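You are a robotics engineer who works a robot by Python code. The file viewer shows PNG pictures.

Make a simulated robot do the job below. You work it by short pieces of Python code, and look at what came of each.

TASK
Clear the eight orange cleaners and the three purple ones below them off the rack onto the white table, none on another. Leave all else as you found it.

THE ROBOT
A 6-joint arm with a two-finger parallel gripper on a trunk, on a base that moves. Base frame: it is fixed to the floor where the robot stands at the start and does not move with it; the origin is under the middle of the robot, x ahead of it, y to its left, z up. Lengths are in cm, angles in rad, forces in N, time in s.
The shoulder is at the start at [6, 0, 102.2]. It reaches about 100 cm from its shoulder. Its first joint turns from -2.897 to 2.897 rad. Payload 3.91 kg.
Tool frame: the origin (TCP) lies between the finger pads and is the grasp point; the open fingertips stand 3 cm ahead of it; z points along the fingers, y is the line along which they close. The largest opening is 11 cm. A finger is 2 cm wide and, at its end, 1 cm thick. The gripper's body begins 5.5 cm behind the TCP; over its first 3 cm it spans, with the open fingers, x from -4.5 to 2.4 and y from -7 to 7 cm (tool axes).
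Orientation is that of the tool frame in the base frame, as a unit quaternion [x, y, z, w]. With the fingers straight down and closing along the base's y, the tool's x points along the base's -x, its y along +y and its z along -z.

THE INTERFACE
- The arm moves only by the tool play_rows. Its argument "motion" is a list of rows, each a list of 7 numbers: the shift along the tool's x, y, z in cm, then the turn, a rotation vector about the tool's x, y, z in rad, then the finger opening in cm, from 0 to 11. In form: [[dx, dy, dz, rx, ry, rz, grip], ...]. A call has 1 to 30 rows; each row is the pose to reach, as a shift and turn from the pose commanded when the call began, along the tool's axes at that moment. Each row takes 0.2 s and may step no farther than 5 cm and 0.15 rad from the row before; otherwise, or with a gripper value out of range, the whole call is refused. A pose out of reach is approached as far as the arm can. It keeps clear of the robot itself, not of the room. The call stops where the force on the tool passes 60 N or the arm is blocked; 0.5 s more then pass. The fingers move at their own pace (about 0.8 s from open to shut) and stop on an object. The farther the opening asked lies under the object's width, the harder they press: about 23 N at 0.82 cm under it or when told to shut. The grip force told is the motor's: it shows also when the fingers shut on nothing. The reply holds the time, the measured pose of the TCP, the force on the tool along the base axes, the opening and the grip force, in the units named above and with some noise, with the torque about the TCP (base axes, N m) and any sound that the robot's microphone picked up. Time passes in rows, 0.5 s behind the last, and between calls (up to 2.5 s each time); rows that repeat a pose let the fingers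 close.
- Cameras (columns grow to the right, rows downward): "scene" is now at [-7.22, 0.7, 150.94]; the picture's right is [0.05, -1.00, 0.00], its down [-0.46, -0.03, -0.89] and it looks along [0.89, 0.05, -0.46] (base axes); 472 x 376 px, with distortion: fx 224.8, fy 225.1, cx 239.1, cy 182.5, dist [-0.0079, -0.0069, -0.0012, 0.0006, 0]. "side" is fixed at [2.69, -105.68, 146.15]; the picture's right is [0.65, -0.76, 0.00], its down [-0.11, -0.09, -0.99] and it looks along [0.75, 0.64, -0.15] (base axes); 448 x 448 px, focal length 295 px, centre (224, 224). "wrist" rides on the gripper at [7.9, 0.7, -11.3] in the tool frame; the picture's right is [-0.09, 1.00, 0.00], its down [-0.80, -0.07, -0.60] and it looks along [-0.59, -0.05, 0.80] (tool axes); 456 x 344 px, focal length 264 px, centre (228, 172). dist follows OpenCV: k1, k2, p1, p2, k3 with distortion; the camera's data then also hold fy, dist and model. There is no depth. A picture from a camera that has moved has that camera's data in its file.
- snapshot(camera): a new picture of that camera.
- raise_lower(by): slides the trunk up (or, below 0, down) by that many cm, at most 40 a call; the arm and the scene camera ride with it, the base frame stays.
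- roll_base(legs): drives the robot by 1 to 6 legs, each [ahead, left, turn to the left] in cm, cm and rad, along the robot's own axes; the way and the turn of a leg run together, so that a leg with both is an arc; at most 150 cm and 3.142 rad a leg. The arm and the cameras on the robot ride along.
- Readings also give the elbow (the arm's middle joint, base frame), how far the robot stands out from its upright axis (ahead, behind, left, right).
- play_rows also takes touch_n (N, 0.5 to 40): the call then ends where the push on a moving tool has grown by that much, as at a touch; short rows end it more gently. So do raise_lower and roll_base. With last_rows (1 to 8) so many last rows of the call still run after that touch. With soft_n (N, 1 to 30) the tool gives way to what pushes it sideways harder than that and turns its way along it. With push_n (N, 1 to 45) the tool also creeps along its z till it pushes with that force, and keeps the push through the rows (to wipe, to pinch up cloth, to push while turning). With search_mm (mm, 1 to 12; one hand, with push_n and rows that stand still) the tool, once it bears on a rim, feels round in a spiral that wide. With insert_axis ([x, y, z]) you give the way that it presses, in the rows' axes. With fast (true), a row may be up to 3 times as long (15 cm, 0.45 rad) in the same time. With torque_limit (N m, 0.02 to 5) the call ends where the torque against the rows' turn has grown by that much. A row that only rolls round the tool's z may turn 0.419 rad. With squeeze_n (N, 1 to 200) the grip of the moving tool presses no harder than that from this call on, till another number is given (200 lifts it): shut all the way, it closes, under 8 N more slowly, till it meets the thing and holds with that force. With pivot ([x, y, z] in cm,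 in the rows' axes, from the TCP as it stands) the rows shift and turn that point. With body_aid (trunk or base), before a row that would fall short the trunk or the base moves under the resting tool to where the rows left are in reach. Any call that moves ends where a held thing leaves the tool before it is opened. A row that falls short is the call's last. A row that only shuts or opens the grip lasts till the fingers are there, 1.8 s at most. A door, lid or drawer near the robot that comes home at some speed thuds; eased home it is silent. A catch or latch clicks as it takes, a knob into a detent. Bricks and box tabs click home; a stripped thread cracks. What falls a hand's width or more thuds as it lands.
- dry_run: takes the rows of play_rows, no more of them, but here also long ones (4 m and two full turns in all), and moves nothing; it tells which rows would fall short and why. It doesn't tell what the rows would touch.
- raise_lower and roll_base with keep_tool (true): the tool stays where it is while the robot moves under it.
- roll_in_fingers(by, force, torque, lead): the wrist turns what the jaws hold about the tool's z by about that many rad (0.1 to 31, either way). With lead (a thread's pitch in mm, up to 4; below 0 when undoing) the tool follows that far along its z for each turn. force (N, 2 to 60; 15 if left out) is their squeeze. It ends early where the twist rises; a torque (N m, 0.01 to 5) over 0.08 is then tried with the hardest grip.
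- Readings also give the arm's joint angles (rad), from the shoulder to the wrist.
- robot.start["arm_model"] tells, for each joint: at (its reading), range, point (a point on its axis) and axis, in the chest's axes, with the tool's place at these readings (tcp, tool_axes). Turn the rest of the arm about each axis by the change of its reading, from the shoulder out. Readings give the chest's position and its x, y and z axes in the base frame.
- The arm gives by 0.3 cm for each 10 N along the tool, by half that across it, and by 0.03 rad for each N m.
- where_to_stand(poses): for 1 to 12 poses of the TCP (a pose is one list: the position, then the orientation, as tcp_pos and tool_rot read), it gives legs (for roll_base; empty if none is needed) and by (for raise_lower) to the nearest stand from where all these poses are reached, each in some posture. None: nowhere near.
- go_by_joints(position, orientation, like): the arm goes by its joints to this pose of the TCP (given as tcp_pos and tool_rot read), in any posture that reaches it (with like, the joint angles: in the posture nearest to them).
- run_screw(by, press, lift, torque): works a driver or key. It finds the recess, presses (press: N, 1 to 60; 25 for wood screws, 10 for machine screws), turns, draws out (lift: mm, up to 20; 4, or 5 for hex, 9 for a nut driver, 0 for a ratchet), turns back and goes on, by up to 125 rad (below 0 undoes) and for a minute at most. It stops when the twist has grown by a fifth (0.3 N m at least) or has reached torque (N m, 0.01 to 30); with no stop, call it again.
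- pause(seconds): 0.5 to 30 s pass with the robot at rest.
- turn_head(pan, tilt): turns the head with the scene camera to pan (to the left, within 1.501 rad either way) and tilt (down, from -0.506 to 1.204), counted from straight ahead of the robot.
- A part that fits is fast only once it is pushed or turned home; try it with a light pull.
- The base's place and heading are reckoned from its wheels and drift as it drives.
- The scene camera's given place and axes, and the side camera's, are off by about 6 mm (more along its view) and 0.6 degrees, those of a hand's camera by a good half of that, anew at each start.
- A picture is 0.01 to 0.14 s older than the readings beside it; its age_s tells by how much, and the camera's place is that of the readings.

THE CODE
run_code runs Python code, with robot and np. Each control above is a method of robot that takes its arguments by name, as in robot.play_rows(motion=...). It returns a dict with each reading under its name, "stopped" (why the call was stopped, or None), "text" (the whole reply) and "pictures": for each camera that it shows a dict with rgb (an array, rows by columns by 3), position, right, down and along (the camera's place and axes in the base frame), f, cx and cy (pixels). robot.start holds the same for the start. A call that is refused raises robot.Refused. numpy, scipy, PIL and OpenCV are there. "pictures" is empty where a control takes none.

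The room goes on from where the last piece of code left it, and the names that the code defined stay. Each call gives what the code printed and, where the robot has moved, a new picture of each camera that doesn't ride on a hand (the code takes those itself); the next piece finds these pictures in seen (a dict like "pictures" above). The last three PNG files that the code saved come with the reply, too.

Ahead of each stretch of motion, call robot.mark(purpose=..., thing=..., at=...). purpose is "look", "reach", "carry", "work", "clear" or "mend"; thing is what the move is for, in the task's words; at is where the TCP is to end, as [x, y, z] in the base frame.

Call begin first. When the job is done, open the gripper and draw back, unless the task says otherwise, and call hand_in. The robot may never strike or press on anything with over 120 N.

Request:
begin()

```text
The code runs in /workdir/runs/start0.
time: 0.0
tcp_pos: [49.53, 33.72, 130.82]
tool_rot: [0.0, 1.0, 0.0, 0.0]
force: [-0.4, -0.1, 0.0]
moment: [0.03, 0.03, -0.04]
finger_gap: 10.98
grip_force: 0.0
joint angles: [-0.777, 0.588, 0.0, 0.541, -0.002, 2.007, 0.777]
elbow: [20.38, 14.12, 140.65]
trunk travel left (down, up): [-43.7, 10.3]
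robot x, y, heading: [-0.04, -0.31, -0.004]
stands out: [54.5, 28.0, 43.9, 28.0]
chest position: [0.04, 0.14, 102.1]
chest axes: [[1.0, 0.0, -0.0008], [0.0, 1.0, -0.0012], [0.0008, 0.0012, 1.0]]
head pan, tilt: [0.054, 0.48]
at 0 s; pictures: scene, side
```

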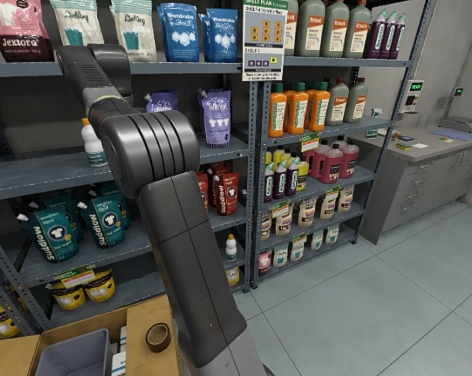

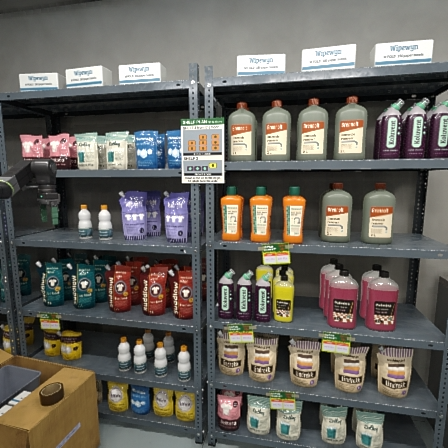

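```python
import json
from PIL import Image
s=robot.start
print(s.keys())
for k,v in s.items():
    if k not in('pictures','text'): print(k,v)
for c,p in s['pictures'].items():
    print(c,{k:v for k,v in p.items() if k!='rgb'})
def save(p,name,box=None,sc=2):
    im=Image.fromarray(np.asarray(p['rgb']).astype(np.uint8))
    if box: im=im.crop(box)
    im=im.resize((int(im.width*sc),int(im.height*sc)),Image.LANCZOS)
    im.save(name)
save(s['pictures']['side'],'a.png',(170,100,370,350),5)
save(s['pictures']['scene'],'b.png',None,2.5)
r=robot.snapshot(camera='wrist')
print(r['text'])
save(r['pictures']['wrist'],'c.png')
```

```text
dict_keys(['stopped', 'text', 'time', 'tcp_pos', 'tool_rot', 'force', 'moment', 'finger_gap', 'grip_force', 'joint angles', 'elbow', 'trunk travel left (down, up)', 'robot x, y, heading', 'stands out', 'chest position', 'chest axes', 'head pan, tilt', 'pictures', 'arm_model'])
stopped None
time 0.0
tcp_pos [49.53, 33.72, 130.82]
tool_rot [0.0, 1.0, 0.0, 0.0]
force [-0.4, -0.1, 0.0]
moment [0.03, 0.03, -0.04]
finger_gap 10.98
grip_force 0.0
joint angles [-0.777, 0.588, 0.0, 0.541, -0.002, 2.007, 0.777]
elbow [20.38, 14.12, 140.65]
trunk travel left (down, up) [-43.7, 10.3]
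robot x, y, heading [-0.04, -0.31, -0.004]
stands out [54.5, 28.0, 43.9, 28.0]
chest position [0.04, 0.14, 102.1]
chest axes [[1.0, 0.0, -0.0008], [0.0, 1.0, -0.0012], [0.0008, 0.0012, 1.0]]
head pan, tilt [0.054, 0.48]
arm_model {'at': [-0.7772, 0.58853, 0.0, 0.54192, -0.00122, 2.00783, 0.77632], 'range': [[-2.86234, 2.86234], [-1.46608, 2.05949], [0.0, 0.0], [0.03491, 2.6529], [-2.86234, 2.86234], [-2.00713, 2.00713], [-3.00197, 3.00197]], 'point': [[5.93, -0.1, -17.98], [5.91, -0.12, 0.02], [11.01, 4.88, 10.76], [19.93, 13.65, 38.59], [28.88, 22.45, 39.0], [49.22, 33.32, 49.47], [49.25, 33.34, 42.47]], 'axis': [[0.0008, 0.0012, -1.0], [-0.7012, 0.7129, 0.0003], [0.0, 0.0, 0.0], [-0.7012, 0.7129, 0.0003], [0.6445, 0.6338, 0.4277], [-0.7009, 0.7133, -0.0008], [0.0041, 0.0029, -1.0]], 'slides': [False, False, False, False, False, False, False], 'tcp': [49.3, 33.38, 28.97], 'tool_axes': [[-1.0, -0.0003, -0.0041], [-0.0004, 1.0, 0.0029], [0.0041, 0.0029, -1.0]]}
scene {'position': array([ -7.22,   0.7 , 150.94]), 'right': array([ 0.0538, -0.9986,  0.0012]), 'down': array([-0.4611, -0.0259, -0.887 ]), 'along': array([ 0.8857,  0.0472, -0.4618]), 'f': 224.8, 'cx': 239.1, 'cy': 182.5, 'fy': 225.1, 'dist': array([-0.0079, -0.0069, -0.0012,  0.0006,  0.    ]), 'model': 'radial', 'age_s': 0.041}
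wrist {'position': array([ 41.69,  34.3 , 142.21]), 'right': array([ 8.910e-02,  9.961e-01, -5.000e-04]), 'down': array([ 0.8002, -0.0714,  0.5955]), 'along': array([ 0.593 , -0.0534, -0.8034]), 'f': 264.2, 'cx': 228.0, 'cy': 172.0, 'age_s': 0.042}
side {'position': array([   2.69, -105.68,  146.15]), 'right': array([ 0.6469, -0.7626,  0.    ]), 'down': array([-0.1113, -0.0944, -0.9893]), 'along': array([ 0.7545,  0.6399, -0.1459]), 'f': 294.7, 'cx': 224.0, 'cy': 224.0, 'age_s': 0.024}
taken
at 0 s; pictures: a.png, b.png, c.png
```

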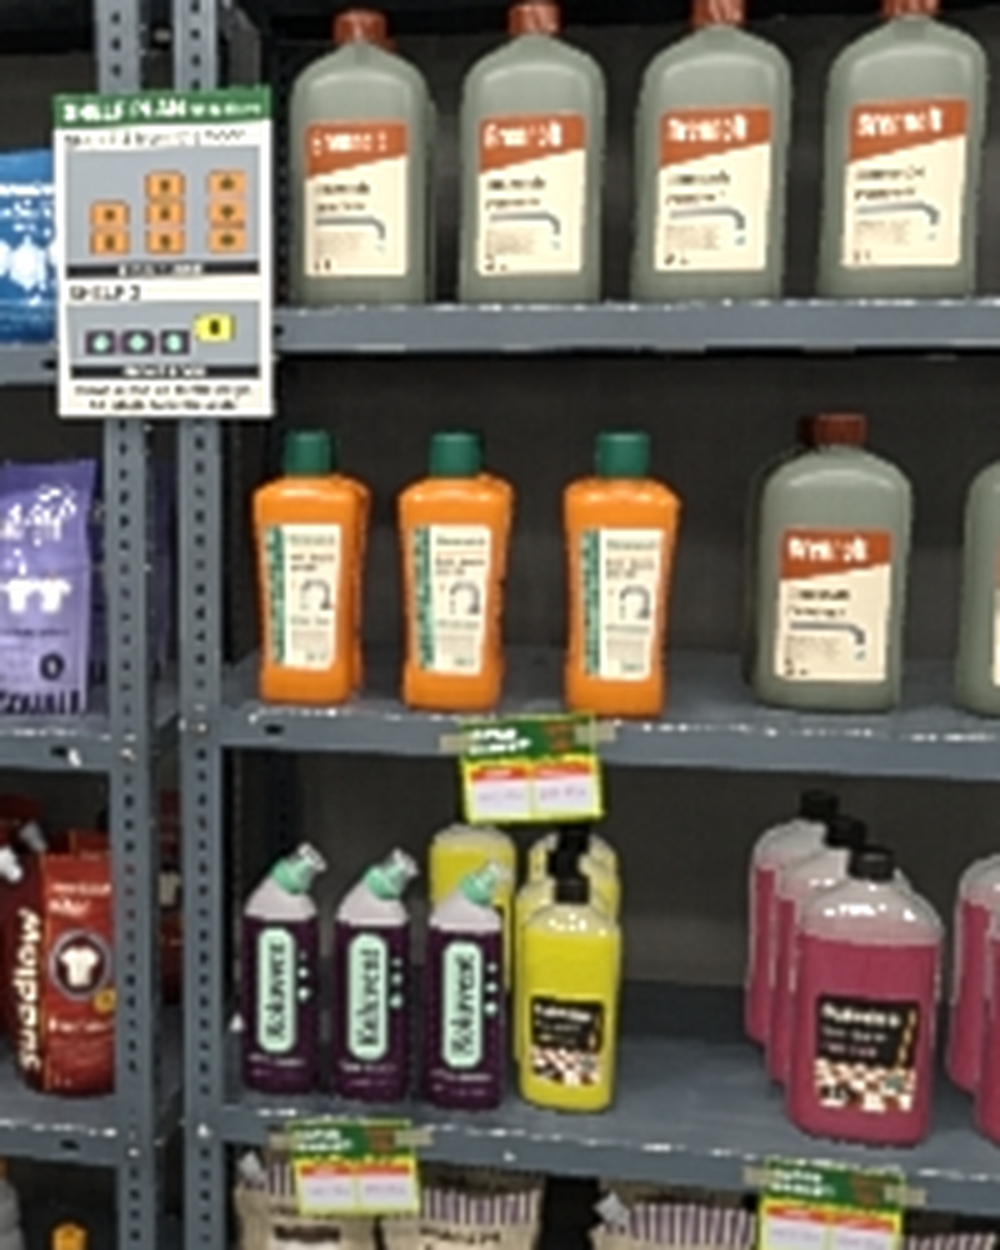

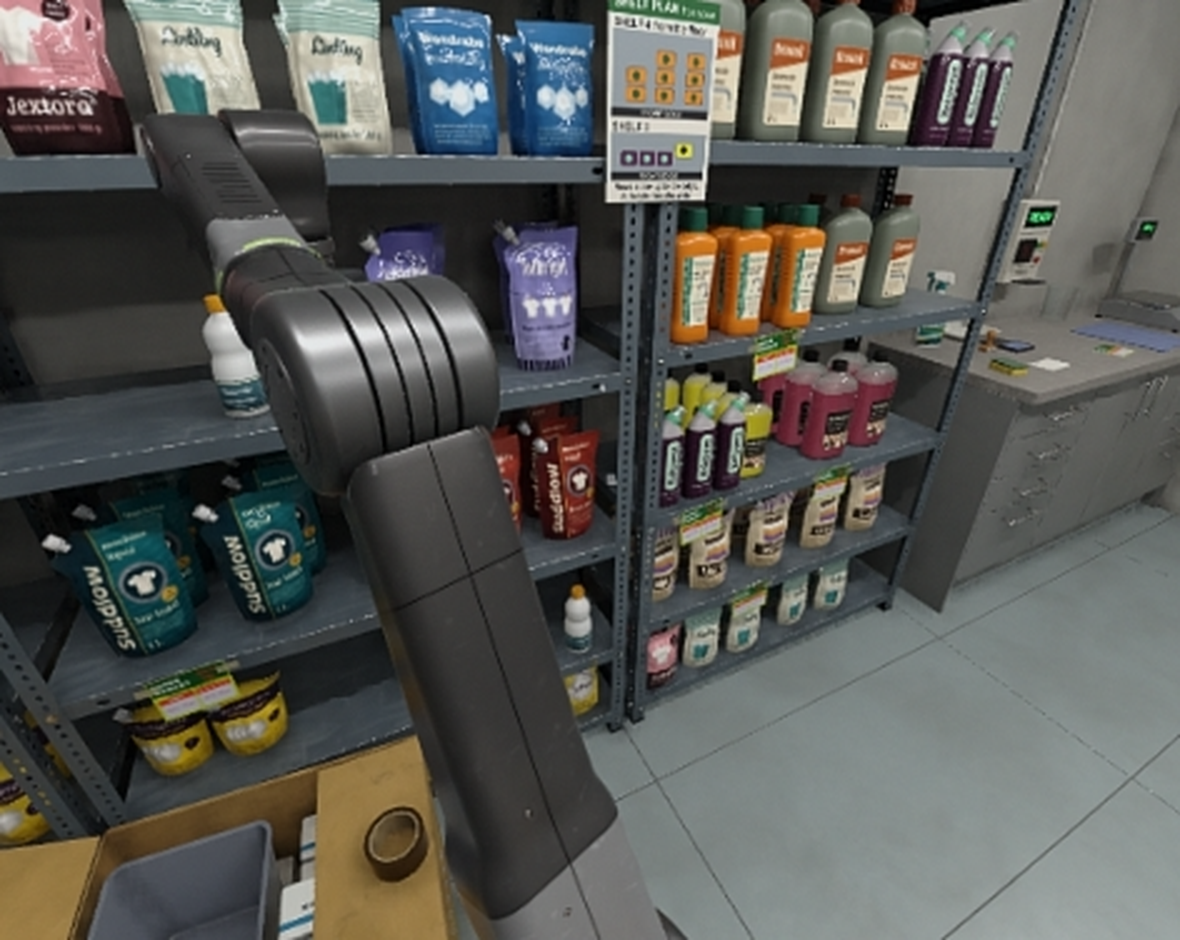

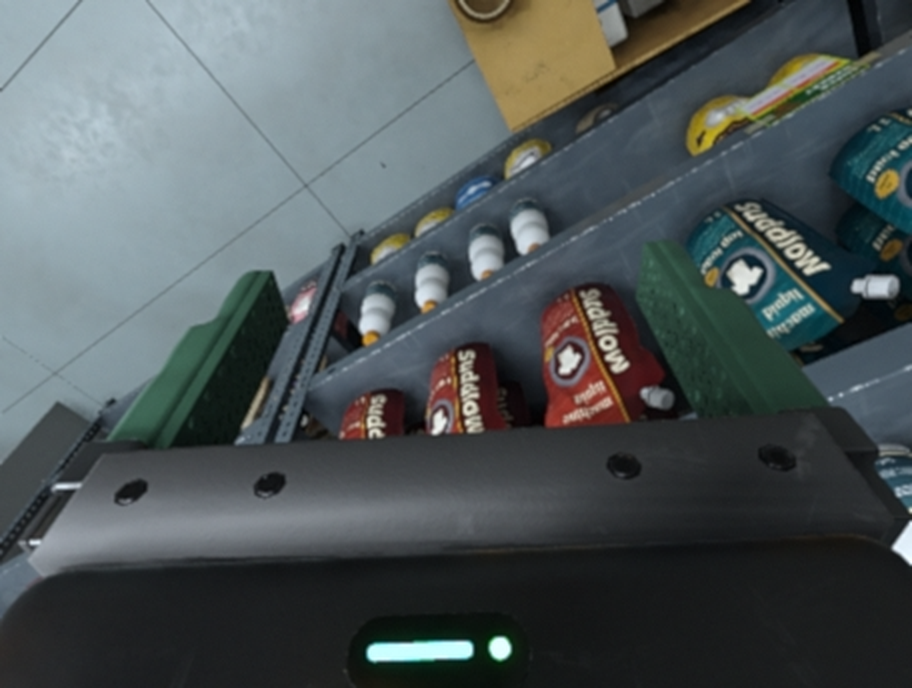

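```python
P0=s['pictures']
robot.mark(purpose="look",thing="white table",at=[49.5,33.7,130.8])
r=robot.turn_head(pan=-1.45,tilt=0.5)
print(r['text'], r['pictures'].keys())
p=robot.snapshot(camera='scene')['pictures']['scene']
P1=p
save(p,'a.png',None,2.5)
print({k:v for k,v in p.items() if k!='rgb'})
```

```text
time: 2.0
tcp_pos: [49.54, 33.77, 130.82]
tool_rot: [0.0, 1.0, 0.0, 0.0]
force: [-0.2, 0.3, 0.1]
moment: [0.02, 0.0, -0.01]
finger_gap: 10.98
grip_force: 0.1
joint angles: [-0.778, 0.592, 0.0, 0.538, -0.002, 2.011, 0.777]
elbow: [20.1, 14.06, 140.6]
trunk travel left (down, up): [-43.7, 10.3]
robot x, y, heading: [-0.04, -0.31, -0.004]
stands out: [54.6, 28.0, 44.0, 28.0]
chest position: [0.03, 0.14, 102.1]
chest axes: [[1.0, 0.0, -0.0008], [0.0, 1.0, -0.0012], [0.0008, 0.0012, 1.0]]
head pan, tilt: [-1.452, 0.501] dict_keys([])
{'position': array([-15.73,  -9.36, 150.76]), 'right': array([-0.9929, -0.1187,  0.001 ]), 'down': array([-0.0577,  0.4752, -0.878 ]), 'along': array([ 0.1038, -0.8718, -0.4787]), 'f': 224.8, 'cx': 239.1, 'cy': 182.5, 'fy': 225.1, 'dist': array([-0.0079, -0.0069, -0.0012,  0.0006,  0.    ]), 'model': 'radial', 'age_s': 0.048}
at 2 s; pictures: scene, side, a.png
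```

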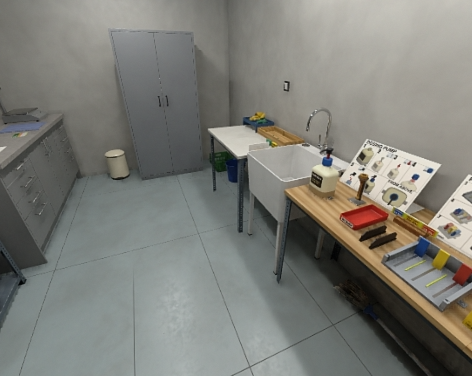

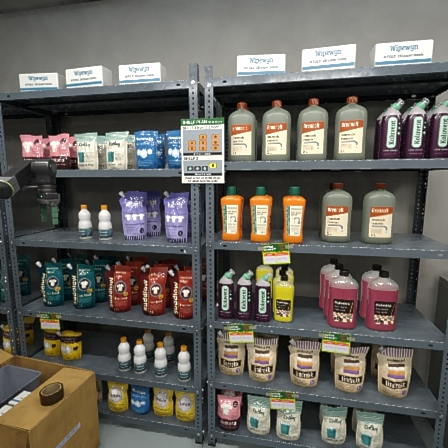

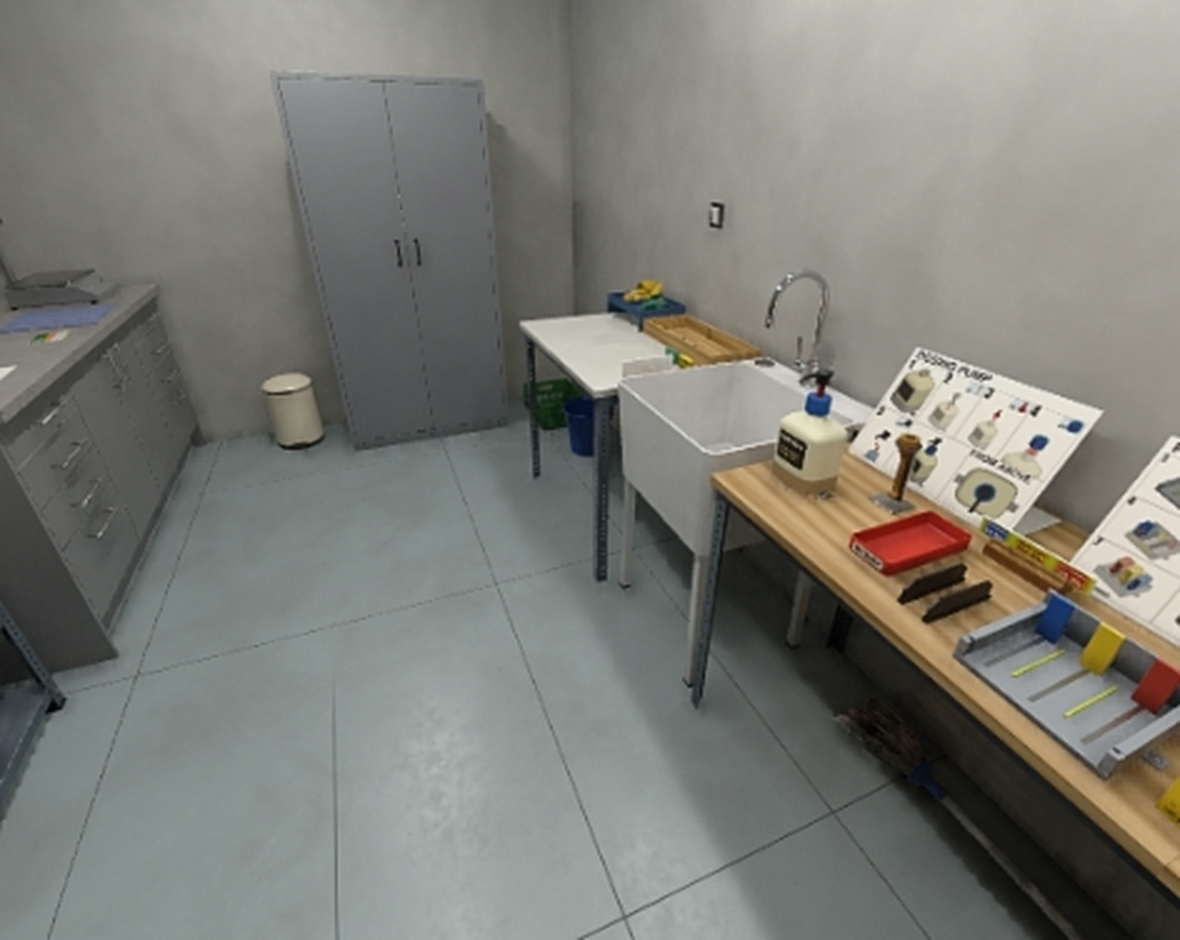

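```python
import cv2
from scipy.spatial.transform import Rotation as Rot
np.set_printoptions(precision=2,suppress=True,linewidth=150)
def ray(p,u,v):
    fy=p.get('fy',p['f'])
    if 'dist' in p:
        K=np.array([[p['f'],0,p['cx']],[0,fy,p['cy']],[0,0,1.]])
        x,y=cv2.undistortPoints(np.array([[[u,v]]],float),K,np.array(p['dist'],float))[0,0]
    else: x,y=(u-p['cx'])/p['f'],(v-p['cy'])/fy
    d=x*np.array(p['right'])+y*np.array(p['down'])+np.array(p['along'])
    return np.array(p['position'],float),d/np.linalg.norm(d)
def proj(p,X):
    X=np.atleast_2d(X)-np.array(p['position'])
    c=np.stack([X@np.array(p['right']),X@np.array(p['down']),X@np.array(p['along'])],1)
    x,y=c[:,0]/c[:,2],c[:,1]/c[:,2]
    if 'dist' in p:
        k1,k2,p1,p2,k3=p['dist']; r2=x*x+y*y; g=1+k1*r2+k2*r2**2+k3*r2**3
        x,y=x*g+2*p1*x*y+p2*(r2+2*x*x), y*g+p1*(r2+2*y*y)+2*p2*x*y
    return np.stack([x*p['f']+p['cx'],y*p.get('fy',p['f'])+p['cy']],1)
def onz(p,u,v,z=0):
    o,d=ray(p,u,v); return o+d*(z-o[2])/d[2]
def tri(*obs):
    A=np.zeros((3,3));b=np.zeros(3);R=[]
    for p,u,v in obs:
        o,d=ray(p,u,v);M=np.eye(3)-np.outer(d,d);A+=M;b+=M@o;R.append((o,M))
    X=np.linalg.solve(A,b)
    return X,np.array([np.linalg.norm(M@(X-o)) for o,M in R])
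for n,(u,v) in dict(tleg_far=(536,478),tleg_near=(601,581),sinkleg1=(624,588),sinkleg2=(689,685),benchleg=(697,707),cab1=(355,449),cab2=(508,427),counter1=(116,658),counter2=(200,445),rackleg=(60,708),bin=(298,447),tile1=(497,584),tile2=(138,675),tile3=(625,917)).items():
    print(n,onz(P1,u/2.5,v/2.5))
for n,(u,v) in dict(rl1=(635,722),rl0=(617,730),rl2=(886,609),counter=(941,612)).items():
    print(n,onz(P0['scene'],u/2.5,v/2.5))
sc,sd=P0['scene'],P0['side']
for n,a,b in [('cap1',(693,209),(310,433)),('cap2',(752,208),(456,433)),('cap3',(807,206),(622,433)),('p1',(678,408),(310,850)),('p3',(742,396),(497,862))]:
    print(n,tri((sc,a[0]/2.5,a[1]/2.5),(sd,170+b[0]/5,100+b[1]/5)))
save(P1,'a.png',(190,95,330,245),7)
save(sc,'b.png',(230,0,400,230),5)
```

```text
tleg_far [  46.22 -256.44    0.  ]
tleg_near [   3.36 -181.04    0.  ]
sinkleg1 [  -6.06 -178.07    0.  ]
sinkleg2 [ -30.37 -135.03    0.  ]
benchleg [ -32.65 -127.08    0.  ]
cab1 [ 156.44 -275.59    0.  ]
cab2 [  76.63 -314.72    0.  ]
counter1 [ 162.73 -121.53    0.  ]
counter2 [ 249.28 -269.1     0.  ]
rackleg [ 163.45 -101.3     0.  ]
bin [ 190.54 -273.86    0.  ]
tile1 [  44.03 -174.3     0.  ]
tile2 [ 149.35 -116.18    0.  ]
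tile3 [-14.76 -69.85   0.  ]
rl1 [107.53  -4.66   0.  ]
rl0 [104.48   0.76   0.  ]
rl2 [ 161.85 -100.97    0.  ]
counter [ 161.18 -121.35    0.  ]
cap1 (array([119.27, -12.06, 142.9 ]), array([0.23, 0.23]))
cap2 (array([125.7 , -25.27, 142.86]), array([0.35, 0.35]))
cap3 (array([133.58, -39.06, 142.89]), array([0.38, 0.38]))
p1 (array([119.52, -11.94,  99.11]), array([0.51, 0.51]))
p3 (array([129.07, -28.9 ,  98.91]), array([0.58, 0.58]))
at 2 s; pictures: a.png, b.png
```

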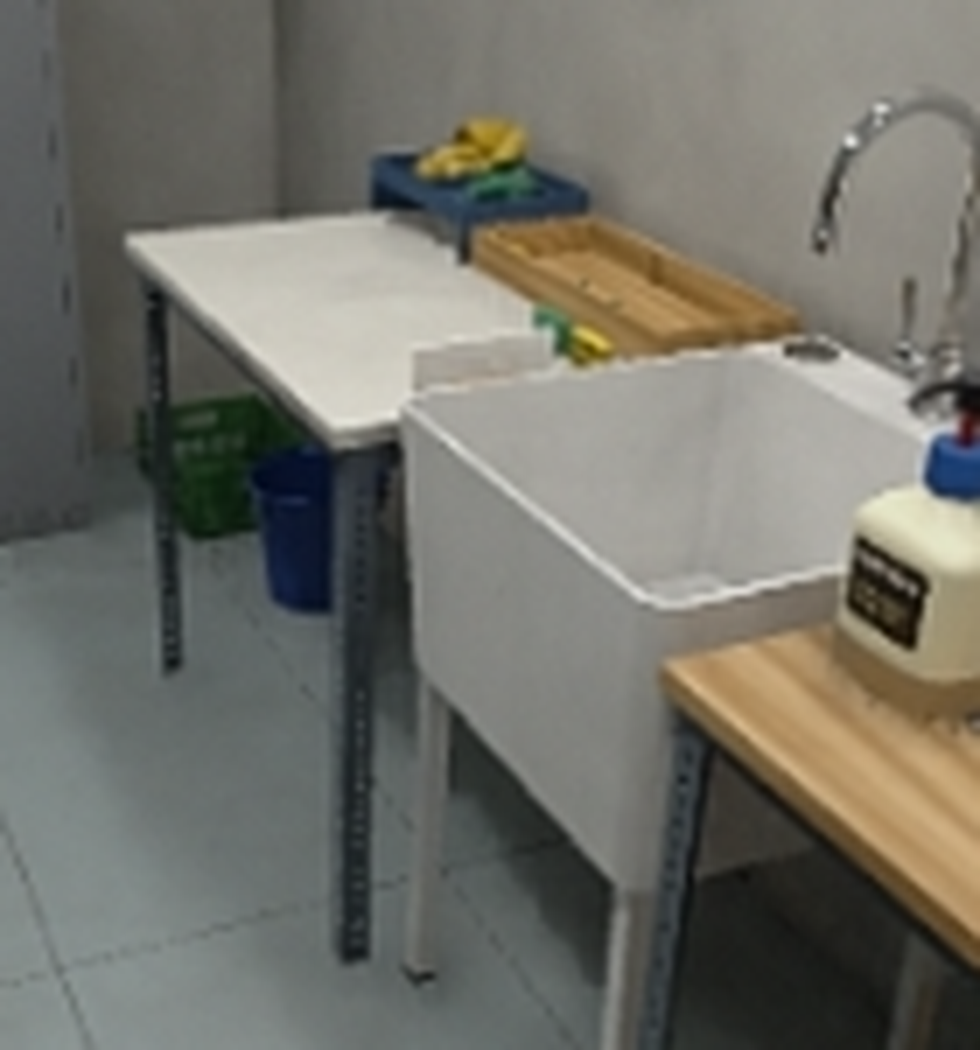

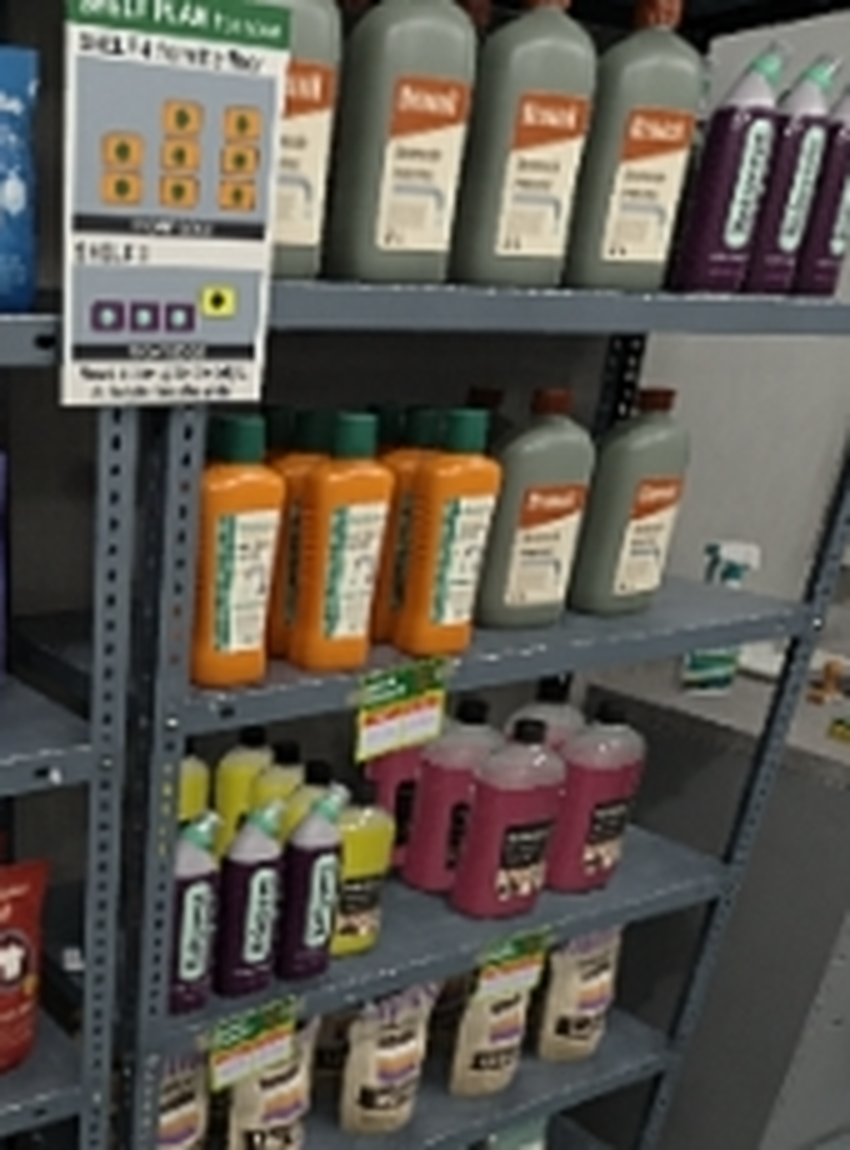

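```python
TH=0.514
def Rz(a): return Rot.from_euler('z',a).as_matrix()
RW=Rz(TH)   # room -> base
def toR(X): return np.array(X,float)@RW
def toB(X): return RW@np.array(X,float)
X,e=tri((sc,166,295),(sd,95,372),(P0['wrist'],256,66));print('carton corner',toR(X),e)
X2,e=tri((sc,158,335),(sd,52,391));print('tape',toR(X2),e)
print(toR(onz(sc,180,375,X[2])),toR(onz(sd,0,440,X[2])))
for z in (72,76,80):
    print(z,[toR(onz(P1,190+u/7,95+v/7,z)) for u,v in [(127,235),(333,435),(380,212),(470,265),(415,392)]])
am=robot.start['arm_model']
AT=np.array(am['at']);PT=np.array(am['point']);AX=np.array(am['axis']);RG=np.array(am['range'])
JI=[0,1,3,4,5,6]
def fk(q,full=False):
    R=np.eye(3);t=np.zeros(3);pts=[];Ts=[]
    for i in JI:
        pts.append(R@PT[i]+t)
        a=AX[i]/np.linalg.norm(AX[i]);Ri=Rot.from_rotvec(a*(q[i]-AT[i])).as_matrix()
        t=t+R@(PT[i]-Ri@PT[i]);R=R@Ri;Ts.append((R.copy(),t.copy()))
    p=R@np.array(am['tcp'])+t;Rt=R@np.array(am['tool_axes']).T
    return (p,Rt,np.array(pts),Ts) if full else (p,Rt)
from scipy.optimize import least_squares
def ik(p,R,q0):
    def f(x):
        q=np.zeros(7);q[JI]=x;a,b=fk(q)
        return np.r_[a-p,30*Rot.from_matrix(b@R.T).as_rotvec()]
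    x0=np.clip(np.array(q0)[JI],RG[JI,0]+1e-3,RG[JI,1]-1e-3)
    o=least_squares(f,x0,bounds=(RG[JI,0],RG[JI,1]));q=np.zeros(7);q[JI]=o.x
    return q,np.linalg.norm(o.fun)
def Rtool(yaw,pitch=0):
    # fingers along yaw, pitched down by pitch; camera underneath
    z=np.array([np.cos(yaw)*np.cos(pitch),np.sin(yaw)*np.cos(pitch),-np.sin(pitch)])
    y=np.array([-np.sin(yaw),np.cos(yaw),0]);return np.stack([np.cross(y,z),y,z],1)
a=0.777
for h in (39,28,10,-12,-17):
  for rad in (45,52,60,75,88):
    p=np.array([5.92,-0.1,0])+Rz(a)@np.array([rad,-6.5,h])
    q,e=ik(p,Rtool(a),[-a,0.3,0,1.5,0,0,0]);print(h,rad,q,round(e,2),fk(q,True)[2][2])
```

```text
carton corner [80.61  3.39 43.37] [0.94 0.6  0.64]
tape [59.71 11.09 46.94] [0.21 0.21]
[42.38  6.09 43.37] [35.74 14.34 43.37]
72 [array([ -93.09, -284.67,   72.  ]), array([ -91.42, -179.28,   72.  ]), array([-143.43, -281.95,   72.  ]), array([-143.37, -242.65,   72.  ]), array([-108.1 , -189.57,   72.  ])]
76 [array([ -89.3 , -270.23,   76.  ]), array([ -87.7, -170.2,   76. ]), array([-137.08, -267.65,   76.  ]), array([-137.02, -230.35,   76.  ]), array([-103.53, -179.97,   76.  ])]
80 [array([ -85.5, -255.8,   80. ]), array([ -83.99, -161.11,   80.  ]), array([-130.72, -253.35,   80.  ]), array([-130.67, -218.05,   80.  ]), array([ -98.97, -170.36,   80.  ])]
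39 45 [-0.78 -0.16  0.    1.67 -0.02  0.06  0.02] 0.0 [-2.42 -8.35 41.69]
39 52 [-0.78  0.01  0.    1.54 -0.05  0.02  0.05] 0.0 [ 2.67 -3.33 43.07]
39 60 [-0.77  0.2   0.    1.38 -0.19 -0.01  0.19] 0.0 [ 8.48  2.37 43.16]
39 75 [-0.7   0.57  0.    1.03 -1.2  -0.08  1.2 ] 0.0 [20.31 12.03 38.99]
39 88 [-0.6   1.    0.    0.19 -2.68 -0.42  2.72] 0.0 [33.56 18.58 27.58]
28 45 [-0.78 -0.09  0.    1.93  0.   -0.27 -0.  ] 0.0 [-0.39 -6.36 42.39]
28 52 [-0.78  0.08  0.    1.78  0.   -0.3  -0.  ] 0.0 [ 4.88 -1.16 43.28]
28 60 [-0.78  0.26  0.    1.59  0.   -0.28 -0.  ] 0.0 [10.43  4.31 42.84]
28 75 [-0.78  0.59  0.    1.14  0.   -0.16 -0.  ] 0.0 [19.98 13.71 38.55]
28 88 [-0.75  0.94  0.    0.66 -0.76 -0.04  0.76] 0.0 [29.09 21.5  29.5 ]
10 45 [-0.78  0.31  0.    2.23  0.   -0.97 -0.  ] 0.0 [11.8   5.66 42.51]
10 52 [-0.78  0.42  0.    2.05  0.   -0.9  -0.  ] 0.0 [15.2   9.01 41.3 ]
10 60 [-0.78  0.55  0.    1.83  0.   -0.8  -0.  ] 0.0 [18.8  12.55 39.35]
10 75 [-0.78  0.79  0.    1.36  0.   -0.58 -0.  ] 0.0 [25.2  18.85 33.81]
10 88 [-0.78  1.05  0.    0.83  0.   -0.31 -0.  ] 0.0 [30.71 24.27 25.79]
-12 45 [-0.78  1.15  0.    2.21  0.   -1.79 -0.  ] 0.0 [32.47 26.02 22.04]
-12 52 [-0.78  1.1   0.    2.03  0.   -1.56 -0.  ] 0.0 [31.56 25.12 24.07]
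-12 60 [-0.78  1.1   0.    1.81  0.   -1.33 -0.  ] 0.0 [31.52 25.07 24.17]
-12 75 [-0.78  1.2   0.    1.34  0.   -0.97 -0.  ] 0.0 [33.11 26.64 20.46]
-12 88 [-0.78  1.38  0.    0.82  0.   -0.62 -0.  ] 0.0 [35.32 28.81 13.13]
-17 45 [-0.78  1.32  0.    2.14  0.   -1.88 -0.  ] 0.0 [34.66 28.18 15.73]
-17 52 [-0.78  1.25  0.    1.97  0.   -1.64 -0.  ] 0.0 [33.8  27.32 18.55]
-17 60 [-0.78  1.23  0.    1.76  0.   -1.41 -0.  ] 0.0 [33.52 27.05 19.34]
-17 75 [-0.78  1.3   0.    1.3   0.   -1.02 -0.  ] 0.0 [34.49 27.99 16.36]
-17 88 [-0.78  1.47  0.    0.76  0.   -0.67 -0.  ] 0.0 [36.07 29.55  9.18]
at 2 s; pictures: none, as the robot has not moved
```

```python
A0=0.777
last=r
def leg(p0,p1):
    th=p1[2]-p0[2]
    d=Rz(-p0[2])[:2,:2]@(np.array(p1[:2])-np.array(p0[:2]))
    if abs(th)>1e-4:
        V=np.array([[np.sin(th),-(1-np.cos(th))],[1-np.cos(th),np.sin(th)]])/th
        d=np.linalg.solve(V,d)
    return [float(d[0]),float(d[1]),float(th)]
def brief(r):
    print({k:r.get(k) for k in ('stopped','time','tcp_pos','force','moment','finger_gap','grip_force','joint angles','robot x, y, heading','chest position')})
    for l in r['text'].split('\n'):
        if l.split(':')[0] not in s and l.strip(): print('  >>',l)
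tgt=toB([17.8,-89.0,0]);tgt[2]=TH-A0
robot.mark(purpose="reach",thing="orange cleaners on the rack",at=toB([76,-99.7,130.8]).tolist())
r=robot.turn_head(pan=0.66,tilt=0.48)
L=leg(r['robot x, y, heading'],tgt);print(L,tgt)
r=robot.roll_base(legs=[L]);last=r
print(r['text'])
P2=robot.snapshot(camera='scene')['pictures']['scene']
save(P2,'a.png',None,2.5)
print({k:v for k,v in P2.items() if k!='rgb'})
```

```text
[68.06995221741525, -60.10431929267058, -0.259] [ 59.26 -68.75  -0.26]
time: 9.4
tcp_pos: [117.32, -47.35, 130.86]
tool_rot: [0.121, 0.993, -0.001, 0.0]
force: [-0.2, -0.3, 0.4]
moment: [0.01, 0.0, 0.03]
finger_gap: 10.98
grip_force: 0.1
joint angles: [-0.778, 0.592, 0.0, 0.538, -0.002, 2.011, 0.777]
elbow: [83.65, -59.95, 140.74]
trunk travel left (down, up): [-43.7, 10.3]
robot x, y, heading: [60.99, -67.9, -0.242]
stands out: [54.6, 28.0, 44.0, 28.0]
chest position: [61.08, -68.03, 102.13]
chest axes: [[0.9706, -0.2407, -0.0009], [0.2407, 0.9706, -0.0013], [0.0012, 0.001, 1.0]]
head pan, tilt: [0.658, 0.482]
{'position': array([ 53.45, -60.09, 150.91]), 'right': array([ 0.4 , -0.92,  0.  ]), 'down': array([-0.42, -0.19, -0.89]), 'along': array([ 0.81,  0.36, -0.46]), 'f': 224.8, 'cx': 239.1, 'cy': 182.5, 'fy': 225.1, 'dist': array([-0.01, -0.01, -0.  ,  0.  ,  0.  ]), 'model': 'radial', 'age_s': 0.052}
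at 9 s; pictures: scene, side, a.png
```

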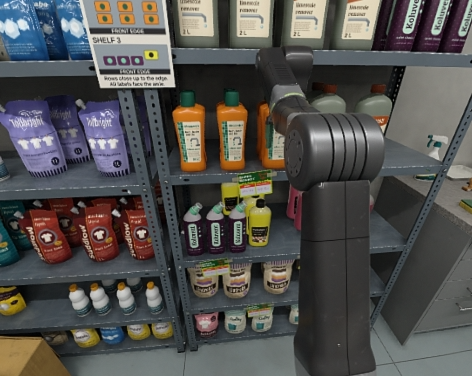

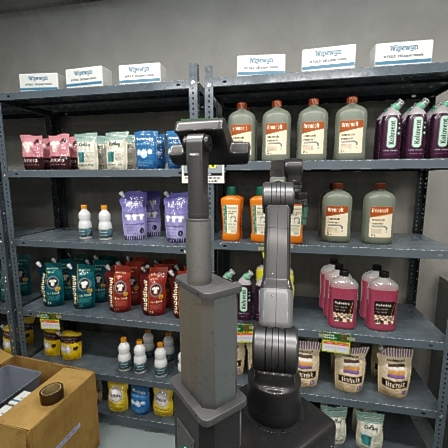

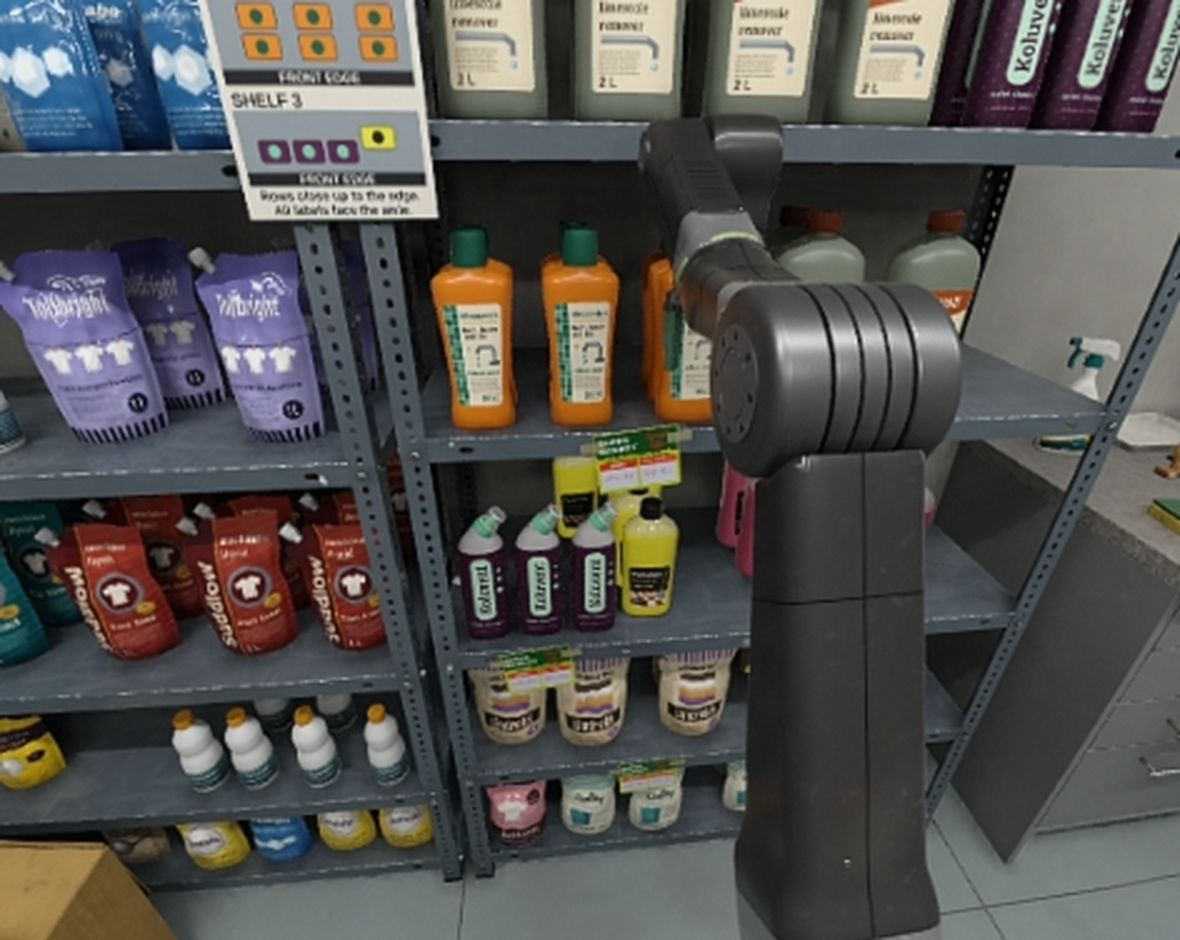

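```python
from PIL import ImageDraw
def snap(c,n=1):
    ps=[robot.snapshot(camera=c)['pictures'][c] for _ in range(n)]
    p=dict(ps[-1]);p['rgb']=np.mean([q['rgb'] for q in ps],0).round().astype(np.uint8);return p
def grid(p,name,box,sc,pts=None,step=10):
    im=Image.fromarray(np.asarray(p['rgb']).astype(np.uint8)).crop(box)
    im=im.resize((int(im.width*sc),int(im.height*sc)),Image.BICUBIC);d=ImageDraw.Draw(im)
    for u in range(-(-box[0]//step)*step,box[2],step):
        x=(u-box[0]+.5)*sc;d.line([x,0,x,8],fill=(255,255,0));d.text((x+2,8),str(u),fill=(255,255,0))
    for v in range(-(-box[1]//step)*step,box[3],step):
        y=(v-box[1]+.5)*sc;d.line([0,y,8,y],fill=(255,255,0));d.text((10,y-5),str(v),fill=(255,255,0))
    if pts is not None:
        for u,v in pts:
            x=(u-box[0]+.5)*sc;y=(v-box[1]+.5)*sc;d.line([x-5,y,x+5,y],fill=(0,255,255));d.line([x,y-5,x,y+5],fill=(0,255,255))
    im.save(name)
P2=snap('scene',5)
grid(P2,'a.png',(140,40,300,200),7)
grid(P2,'b.png',(160,165,290,285),8)
W2=snap('wrist',3);save(W2,'c.png',None,2.5)
```

```text
at 9 s; pictures: a.png, b.png, c.png
```

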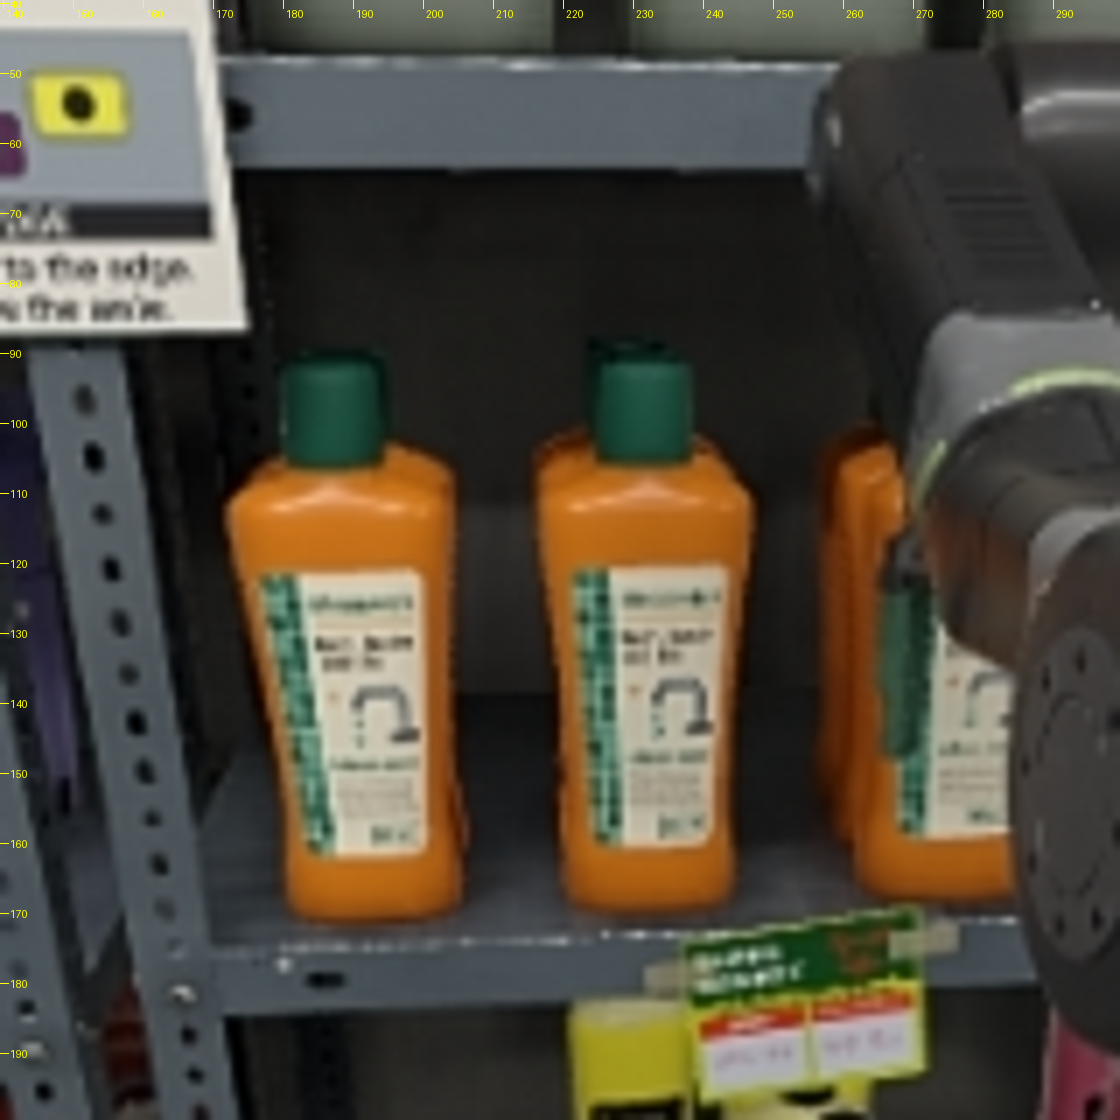

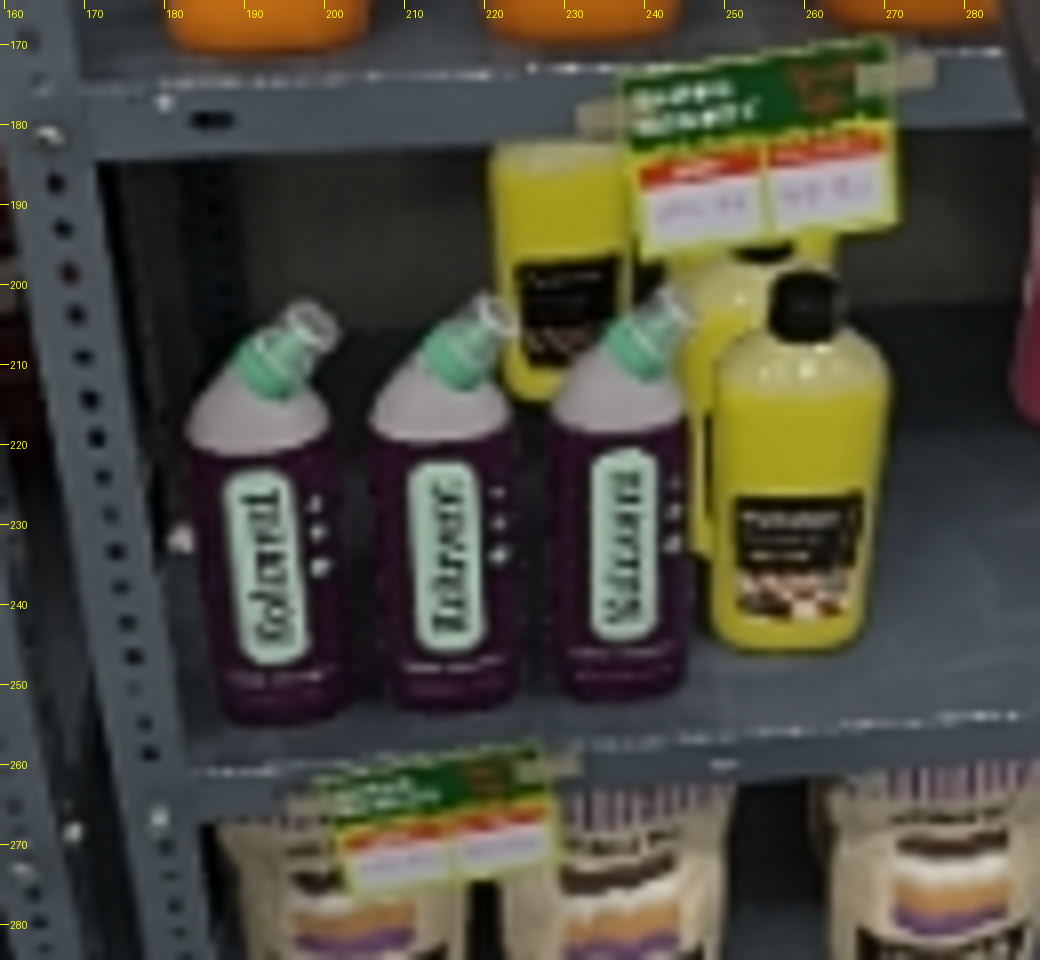

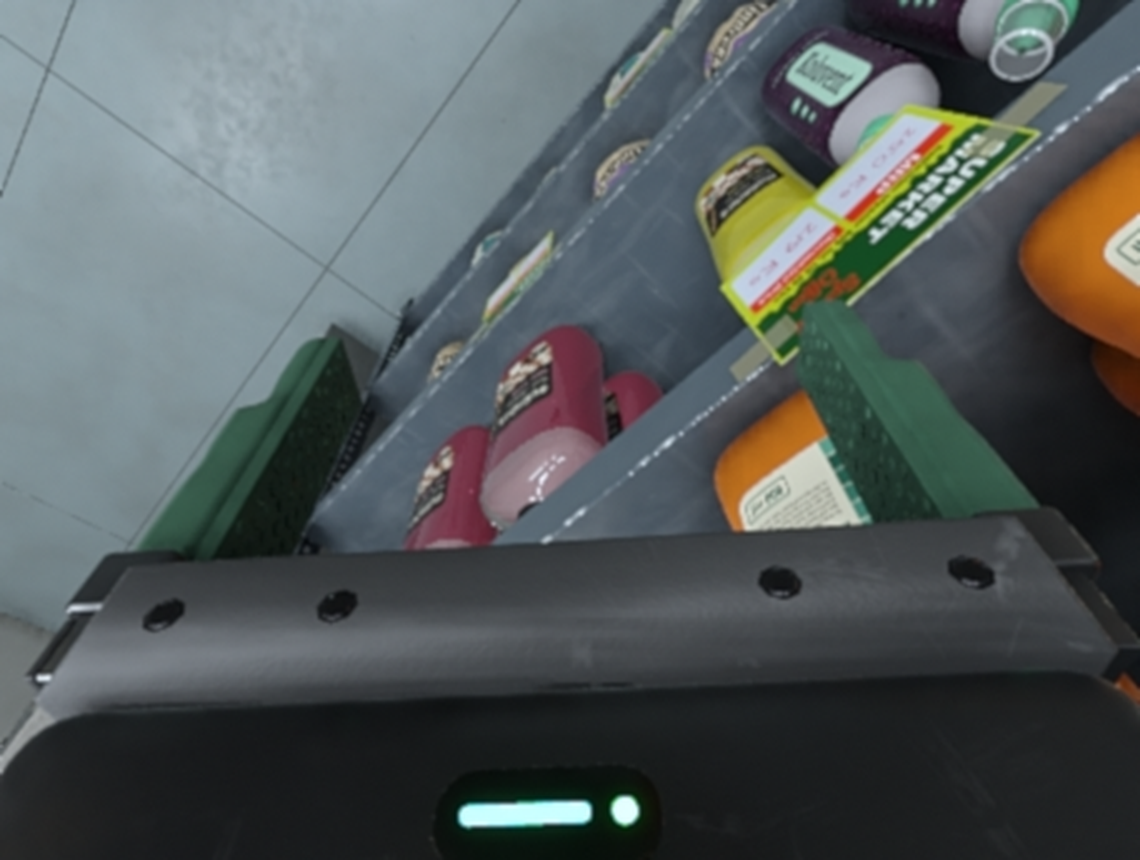

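```python
def onU(p,u,v,U):
    o,d=ray(p,u,v);o=toR(o);d=toR(d);return o+d*(U-o[0])/d[0]
A=lambda x,y:(P2,140+x/7,40+y/7)
B=lambda x,y:(P2,160+x/8,165+y/8)
Wc=lambda x,y:(W2,x/2.5,y/2.5)
S=lambda x,y:(sd,170+x/5,100+y/5)
C0=lambda x,y:(sc,230+x/5,y/5)
for n,h,w,s_,c in [('TL',(616,73),(1040,132),(458,720),(358,672)),('TR',(890,35),(783,364),(597,713),(450,657)),('BR',(900,221),(722,288),(605,818),(444,741)),('BL',(641,260),(908,105),(464,823),(357,763))]:
    X,e=tri(B(*h),Wc(*w));X2,e2=tri(S(*s_),C0(*c));X3,e3=tri(B(*h),C0(*c))
    print(n,toR(X),e,toR(X2),e2,toR(X3),e3)
for n,h,s_,c in [('cap1',(331,365),(310,433),(238,418)),('cap2',(646,362),(456,433),(355,415))]:
    X,e=tri(A(*h),S(*s_),C0(*c));print(n,toR(X),e)
print('shelf4 edge',[onU(*A(*q),91) for q in [(215,953),(640,937),(1010,920)]])
print('shelf4 edge wrist',[toR(onz(*Wc(*q),115.5)) for q in [(545,540),(680,437),(1130,80)]])
print('shelf5 low',[onU(*A(*q),91) for q in [(240,168),(800,170)]])
print('shelf3 edge',[onU(*B(*q),91) for q in [(190,775),(1030,712)]])
print('plan corner',onU(*A(250,330),90.5),'post',onU(*A(125,345),91),onU(*A(212,950),91))
print('orange2')
for y,l,r_ in [(362,598,693),(460,598,693),(510,537,753),(600,545,747),(700,555,738),(780,560,735),(880,562,738)]:
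    a_,b_=onU(*A(l,y),96.5),onU(*A(r_,y),96.5);print(a_,b_,a_[1]-b_[1])
print('base front',toR(onz(*A(650,913),115.5)))
print('purple')
for y,l,r_ in [(435,187,332),(690,217,355),(425,370,514),(680,386,522),(415,550,692),(670,553,688),(385,718,890),(620,712,868)]:
    a_,b_=onU(*B(l,y),96.5),onU(*B(r_,y),96.5);print(a_,b_,a_[1]-b_[1])
print(toR(last['tcp_pos']))
```

```text
TL [ 90.83 -85.38 115.37] [0.21 0.21] [ 92.44 -84.85 115.58] [0.12 0.12] [ 92.63 -85.27 115.14] [0.47 0.47]
TR [ 90.68 -97.95 116.88] [0.16 0.16] [ 91.59 -98.   116.5 ] [0.36 0.36] [ 91.76 -98.1  116.23] [0.15 0.15]
BR [ 90.67 -99.11 106.98] [0.15 0.15] [ 91.3  -99.03 106.15] [0.5 0.5] [ 91.88 -99.41 105.79] [0.41 0.41]
BL [ 90.91 -86.52 105.32] [0.16 0.16] [ 91.45 -85.62 105.13] [0.26 0.26] [ 92.44 -86.54 104.42] [0.03 0.03]
cap1 [ 97.77 -69.3  142.88] [0.14 0.27 0.21]
cap2 [ 97.07 -84.02 142.9 ] [0.25 0.36 0.3 ]
shelf4 edge [array([ 91.  , -61.47, 115.71]), array([ 91.  , -83.16, 115.61]), array([  91.  , -102.88,  115.69])]
shelf4 edge wrist [array([  90.83, -114.77,  115.5 ]), array([  91.14, -104.53,  115.5 ]), array([ 91.34, -82.64, 115.5 ])]
shelf5 low [array([ 91.  , -67.31, 151.08]), array([ 91.  , -90.45, 150.98])]
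shelf3 edge [array([ 91.  , -61.24,  73.34]), array([  91.  , -109.09,   73.37])]
plan corner [ 90.5  -67.02 144.99] post [ 91.   -61.65 144.42] [ 91.   -61.34 115.89]
orange2
[ 96.5  -81.97 142.97] [ 96.5  -86.47 142.93] 4.495070720912565
[ 96.5  -81.85 138.56] [ 96.5  -86.47 138.48] 4.61751258932938
[ 96.5  -78.81 136.26] [ 96.5  -89.46 136.07] 10.647167606205898
[ 96.5  -79.01 131.88] [ 96.5  -89.23 131.64] 10.218603010986982
[ 96.5  -79.31 126.72] [ 96.5  -88.84 126.44] 9.535727471905219
[ 96.5  -79.4  122.37] [ 96.5  -88.74 122.04] 9.344843681604715
[ 96.5  -79.28 116.63] [ 96.5  -88.99 116.22] 9.700994386968091
base front [ 94.18 -83.92 115.5 ]
purple
[ 96.5  -62.63  92.48] [ 96.5  -70.26  91.93] 7.626109769447623
[ 96.5  -62.25  74.2 ] [ 96.5  -70.16  73.45] 7.90474219211994
[ 96.5  -72.32  92.44] [ 96.5  -80.05  91.89] 7.726122001296545
[ 96.5  -72.    74.07] [ 96.5  -79.95  73.31] 7.945229819335964
[ 96.5  -82.02  92.41] [ 96.5  -89.79  91.85] 7.774974694678761
[ 96.5  -81.8   73.93] [ 96.5  -89.85  73.17] 8.04846321675889
[ 96.5  -91.19  93.75] [  96.5  -100.75   93.08] 9.560684138691471
[ 96.5  -91.21  76.97] [  96.5  -100.58   76.12] 9.368661535515088
[ 78.88 -98.91 130.86]
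at 9 s; pictures: none, as the robot has not moved
```

```python
for h in (38.5,40.5,30.5):
 for pit in (-0.15,-0.22):
  out=[]
  for rad in (48,56,66,74,80,86):
    p=np.array([5.92,-0.1,0])+Rz(a)@np.array([rad,-6.53,h])
    q,e=ik(p,Rtool(a,pit),[-a,0.3,0,1.5,0,-0.3,0]);out.append((rad,round(q[3],2),round(q[5],2)))
  print(h,pit,np.array(out).T[1:])
def chest(r): return np.array(r['chest position']),np.array(r['chest axes']).T
c,Rc=chest(last)
q0=np.array(last['joint angles'])
p,R=fk(q0);print(c+Rc@p,last['tcp_pos'])
p=np.array([5.92,-0.1,0])+Rz(a)@np.array([52,-6.53,30.5])
q1,e=ik(p,Rtool(a,-0.15),[-a,0.3,0,1.5,0,-0.3,0])
for t in np.linspace(0,1,9):
    p,R=fk(q0+(q1-q0)*t)
    print(t,toR(c+Rc@p),max(toR(c+Rc@(p+R@np.array(k)))[0] for k in [(0,7,3),(0,-7,3),(-4.5,7,-5.5),(-4.5,-7,-5.5)]))
```

```text
38.5 -0.15 [[ 1.7   1.53  1.27  1.01  0.77  0.56]
 [-0.21 -0.23 -0.2  -0.13 -0.04 -0.05]]
38.5 -0.22 [[ 1.73  1.55  1.29  1.03  0.8   0.49]
 [-0.32 -0.34 -0.3  -0.23 -0.14 -0.01]]
40.5 -0.15 [[ 1.65  1.48  1.22  0.96  0.74  0.52]
 [-0.15 -0.17 -0.14 -0.07 -0.01 -0.1 ]]
40.5 -0.22 [[ 1.68  1.51  1.25  0.99  0.74  0.48]
 [-0.26 -0.28 -0.25 -0.18 -0.09 -0.02]]
30.5 -0.15 [[ 1.88  1.7   1.43  1.17  0.95  0.68]
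 [-0.45 -0.46 -0.41 -0.33 -0.24 -0.13]]
30.5 -0.22 [[ 1.9   1.72  1.44  1.19  0.97  0.69]
 [-0.57 -0.57 -0.52 -0.43 -0.34 -0.22]]
[117.05 -47.41 130.96] [117.32, -47.35, 130.86]
0.0 [ 78.62 -98.83 130.96] 86.69223398974779
0.125 [ 81.43 -98.78 129.27] 87.91709602238355
0.25 [ 83.66 -98.73 128.28] 88.2892849065549
0.375 [ 85.11 -98.7  127.96] 89.39762681233657
0.5 [ 85.63 -98.69 128.21] 89.4961889857783
0.625 [ 85.07 -98.7  128.95] 88.52456390040108
0.75 [ 83.33 -98.74 130.03] 86.44875413171171
0.875 [ 80.36 -98.8  131.28] 83.44967218187887
1.0 [ 76.14 -98.89 132.55] 79.24622589977284
at 9 s; pictures: none, as the robot has not moved
```

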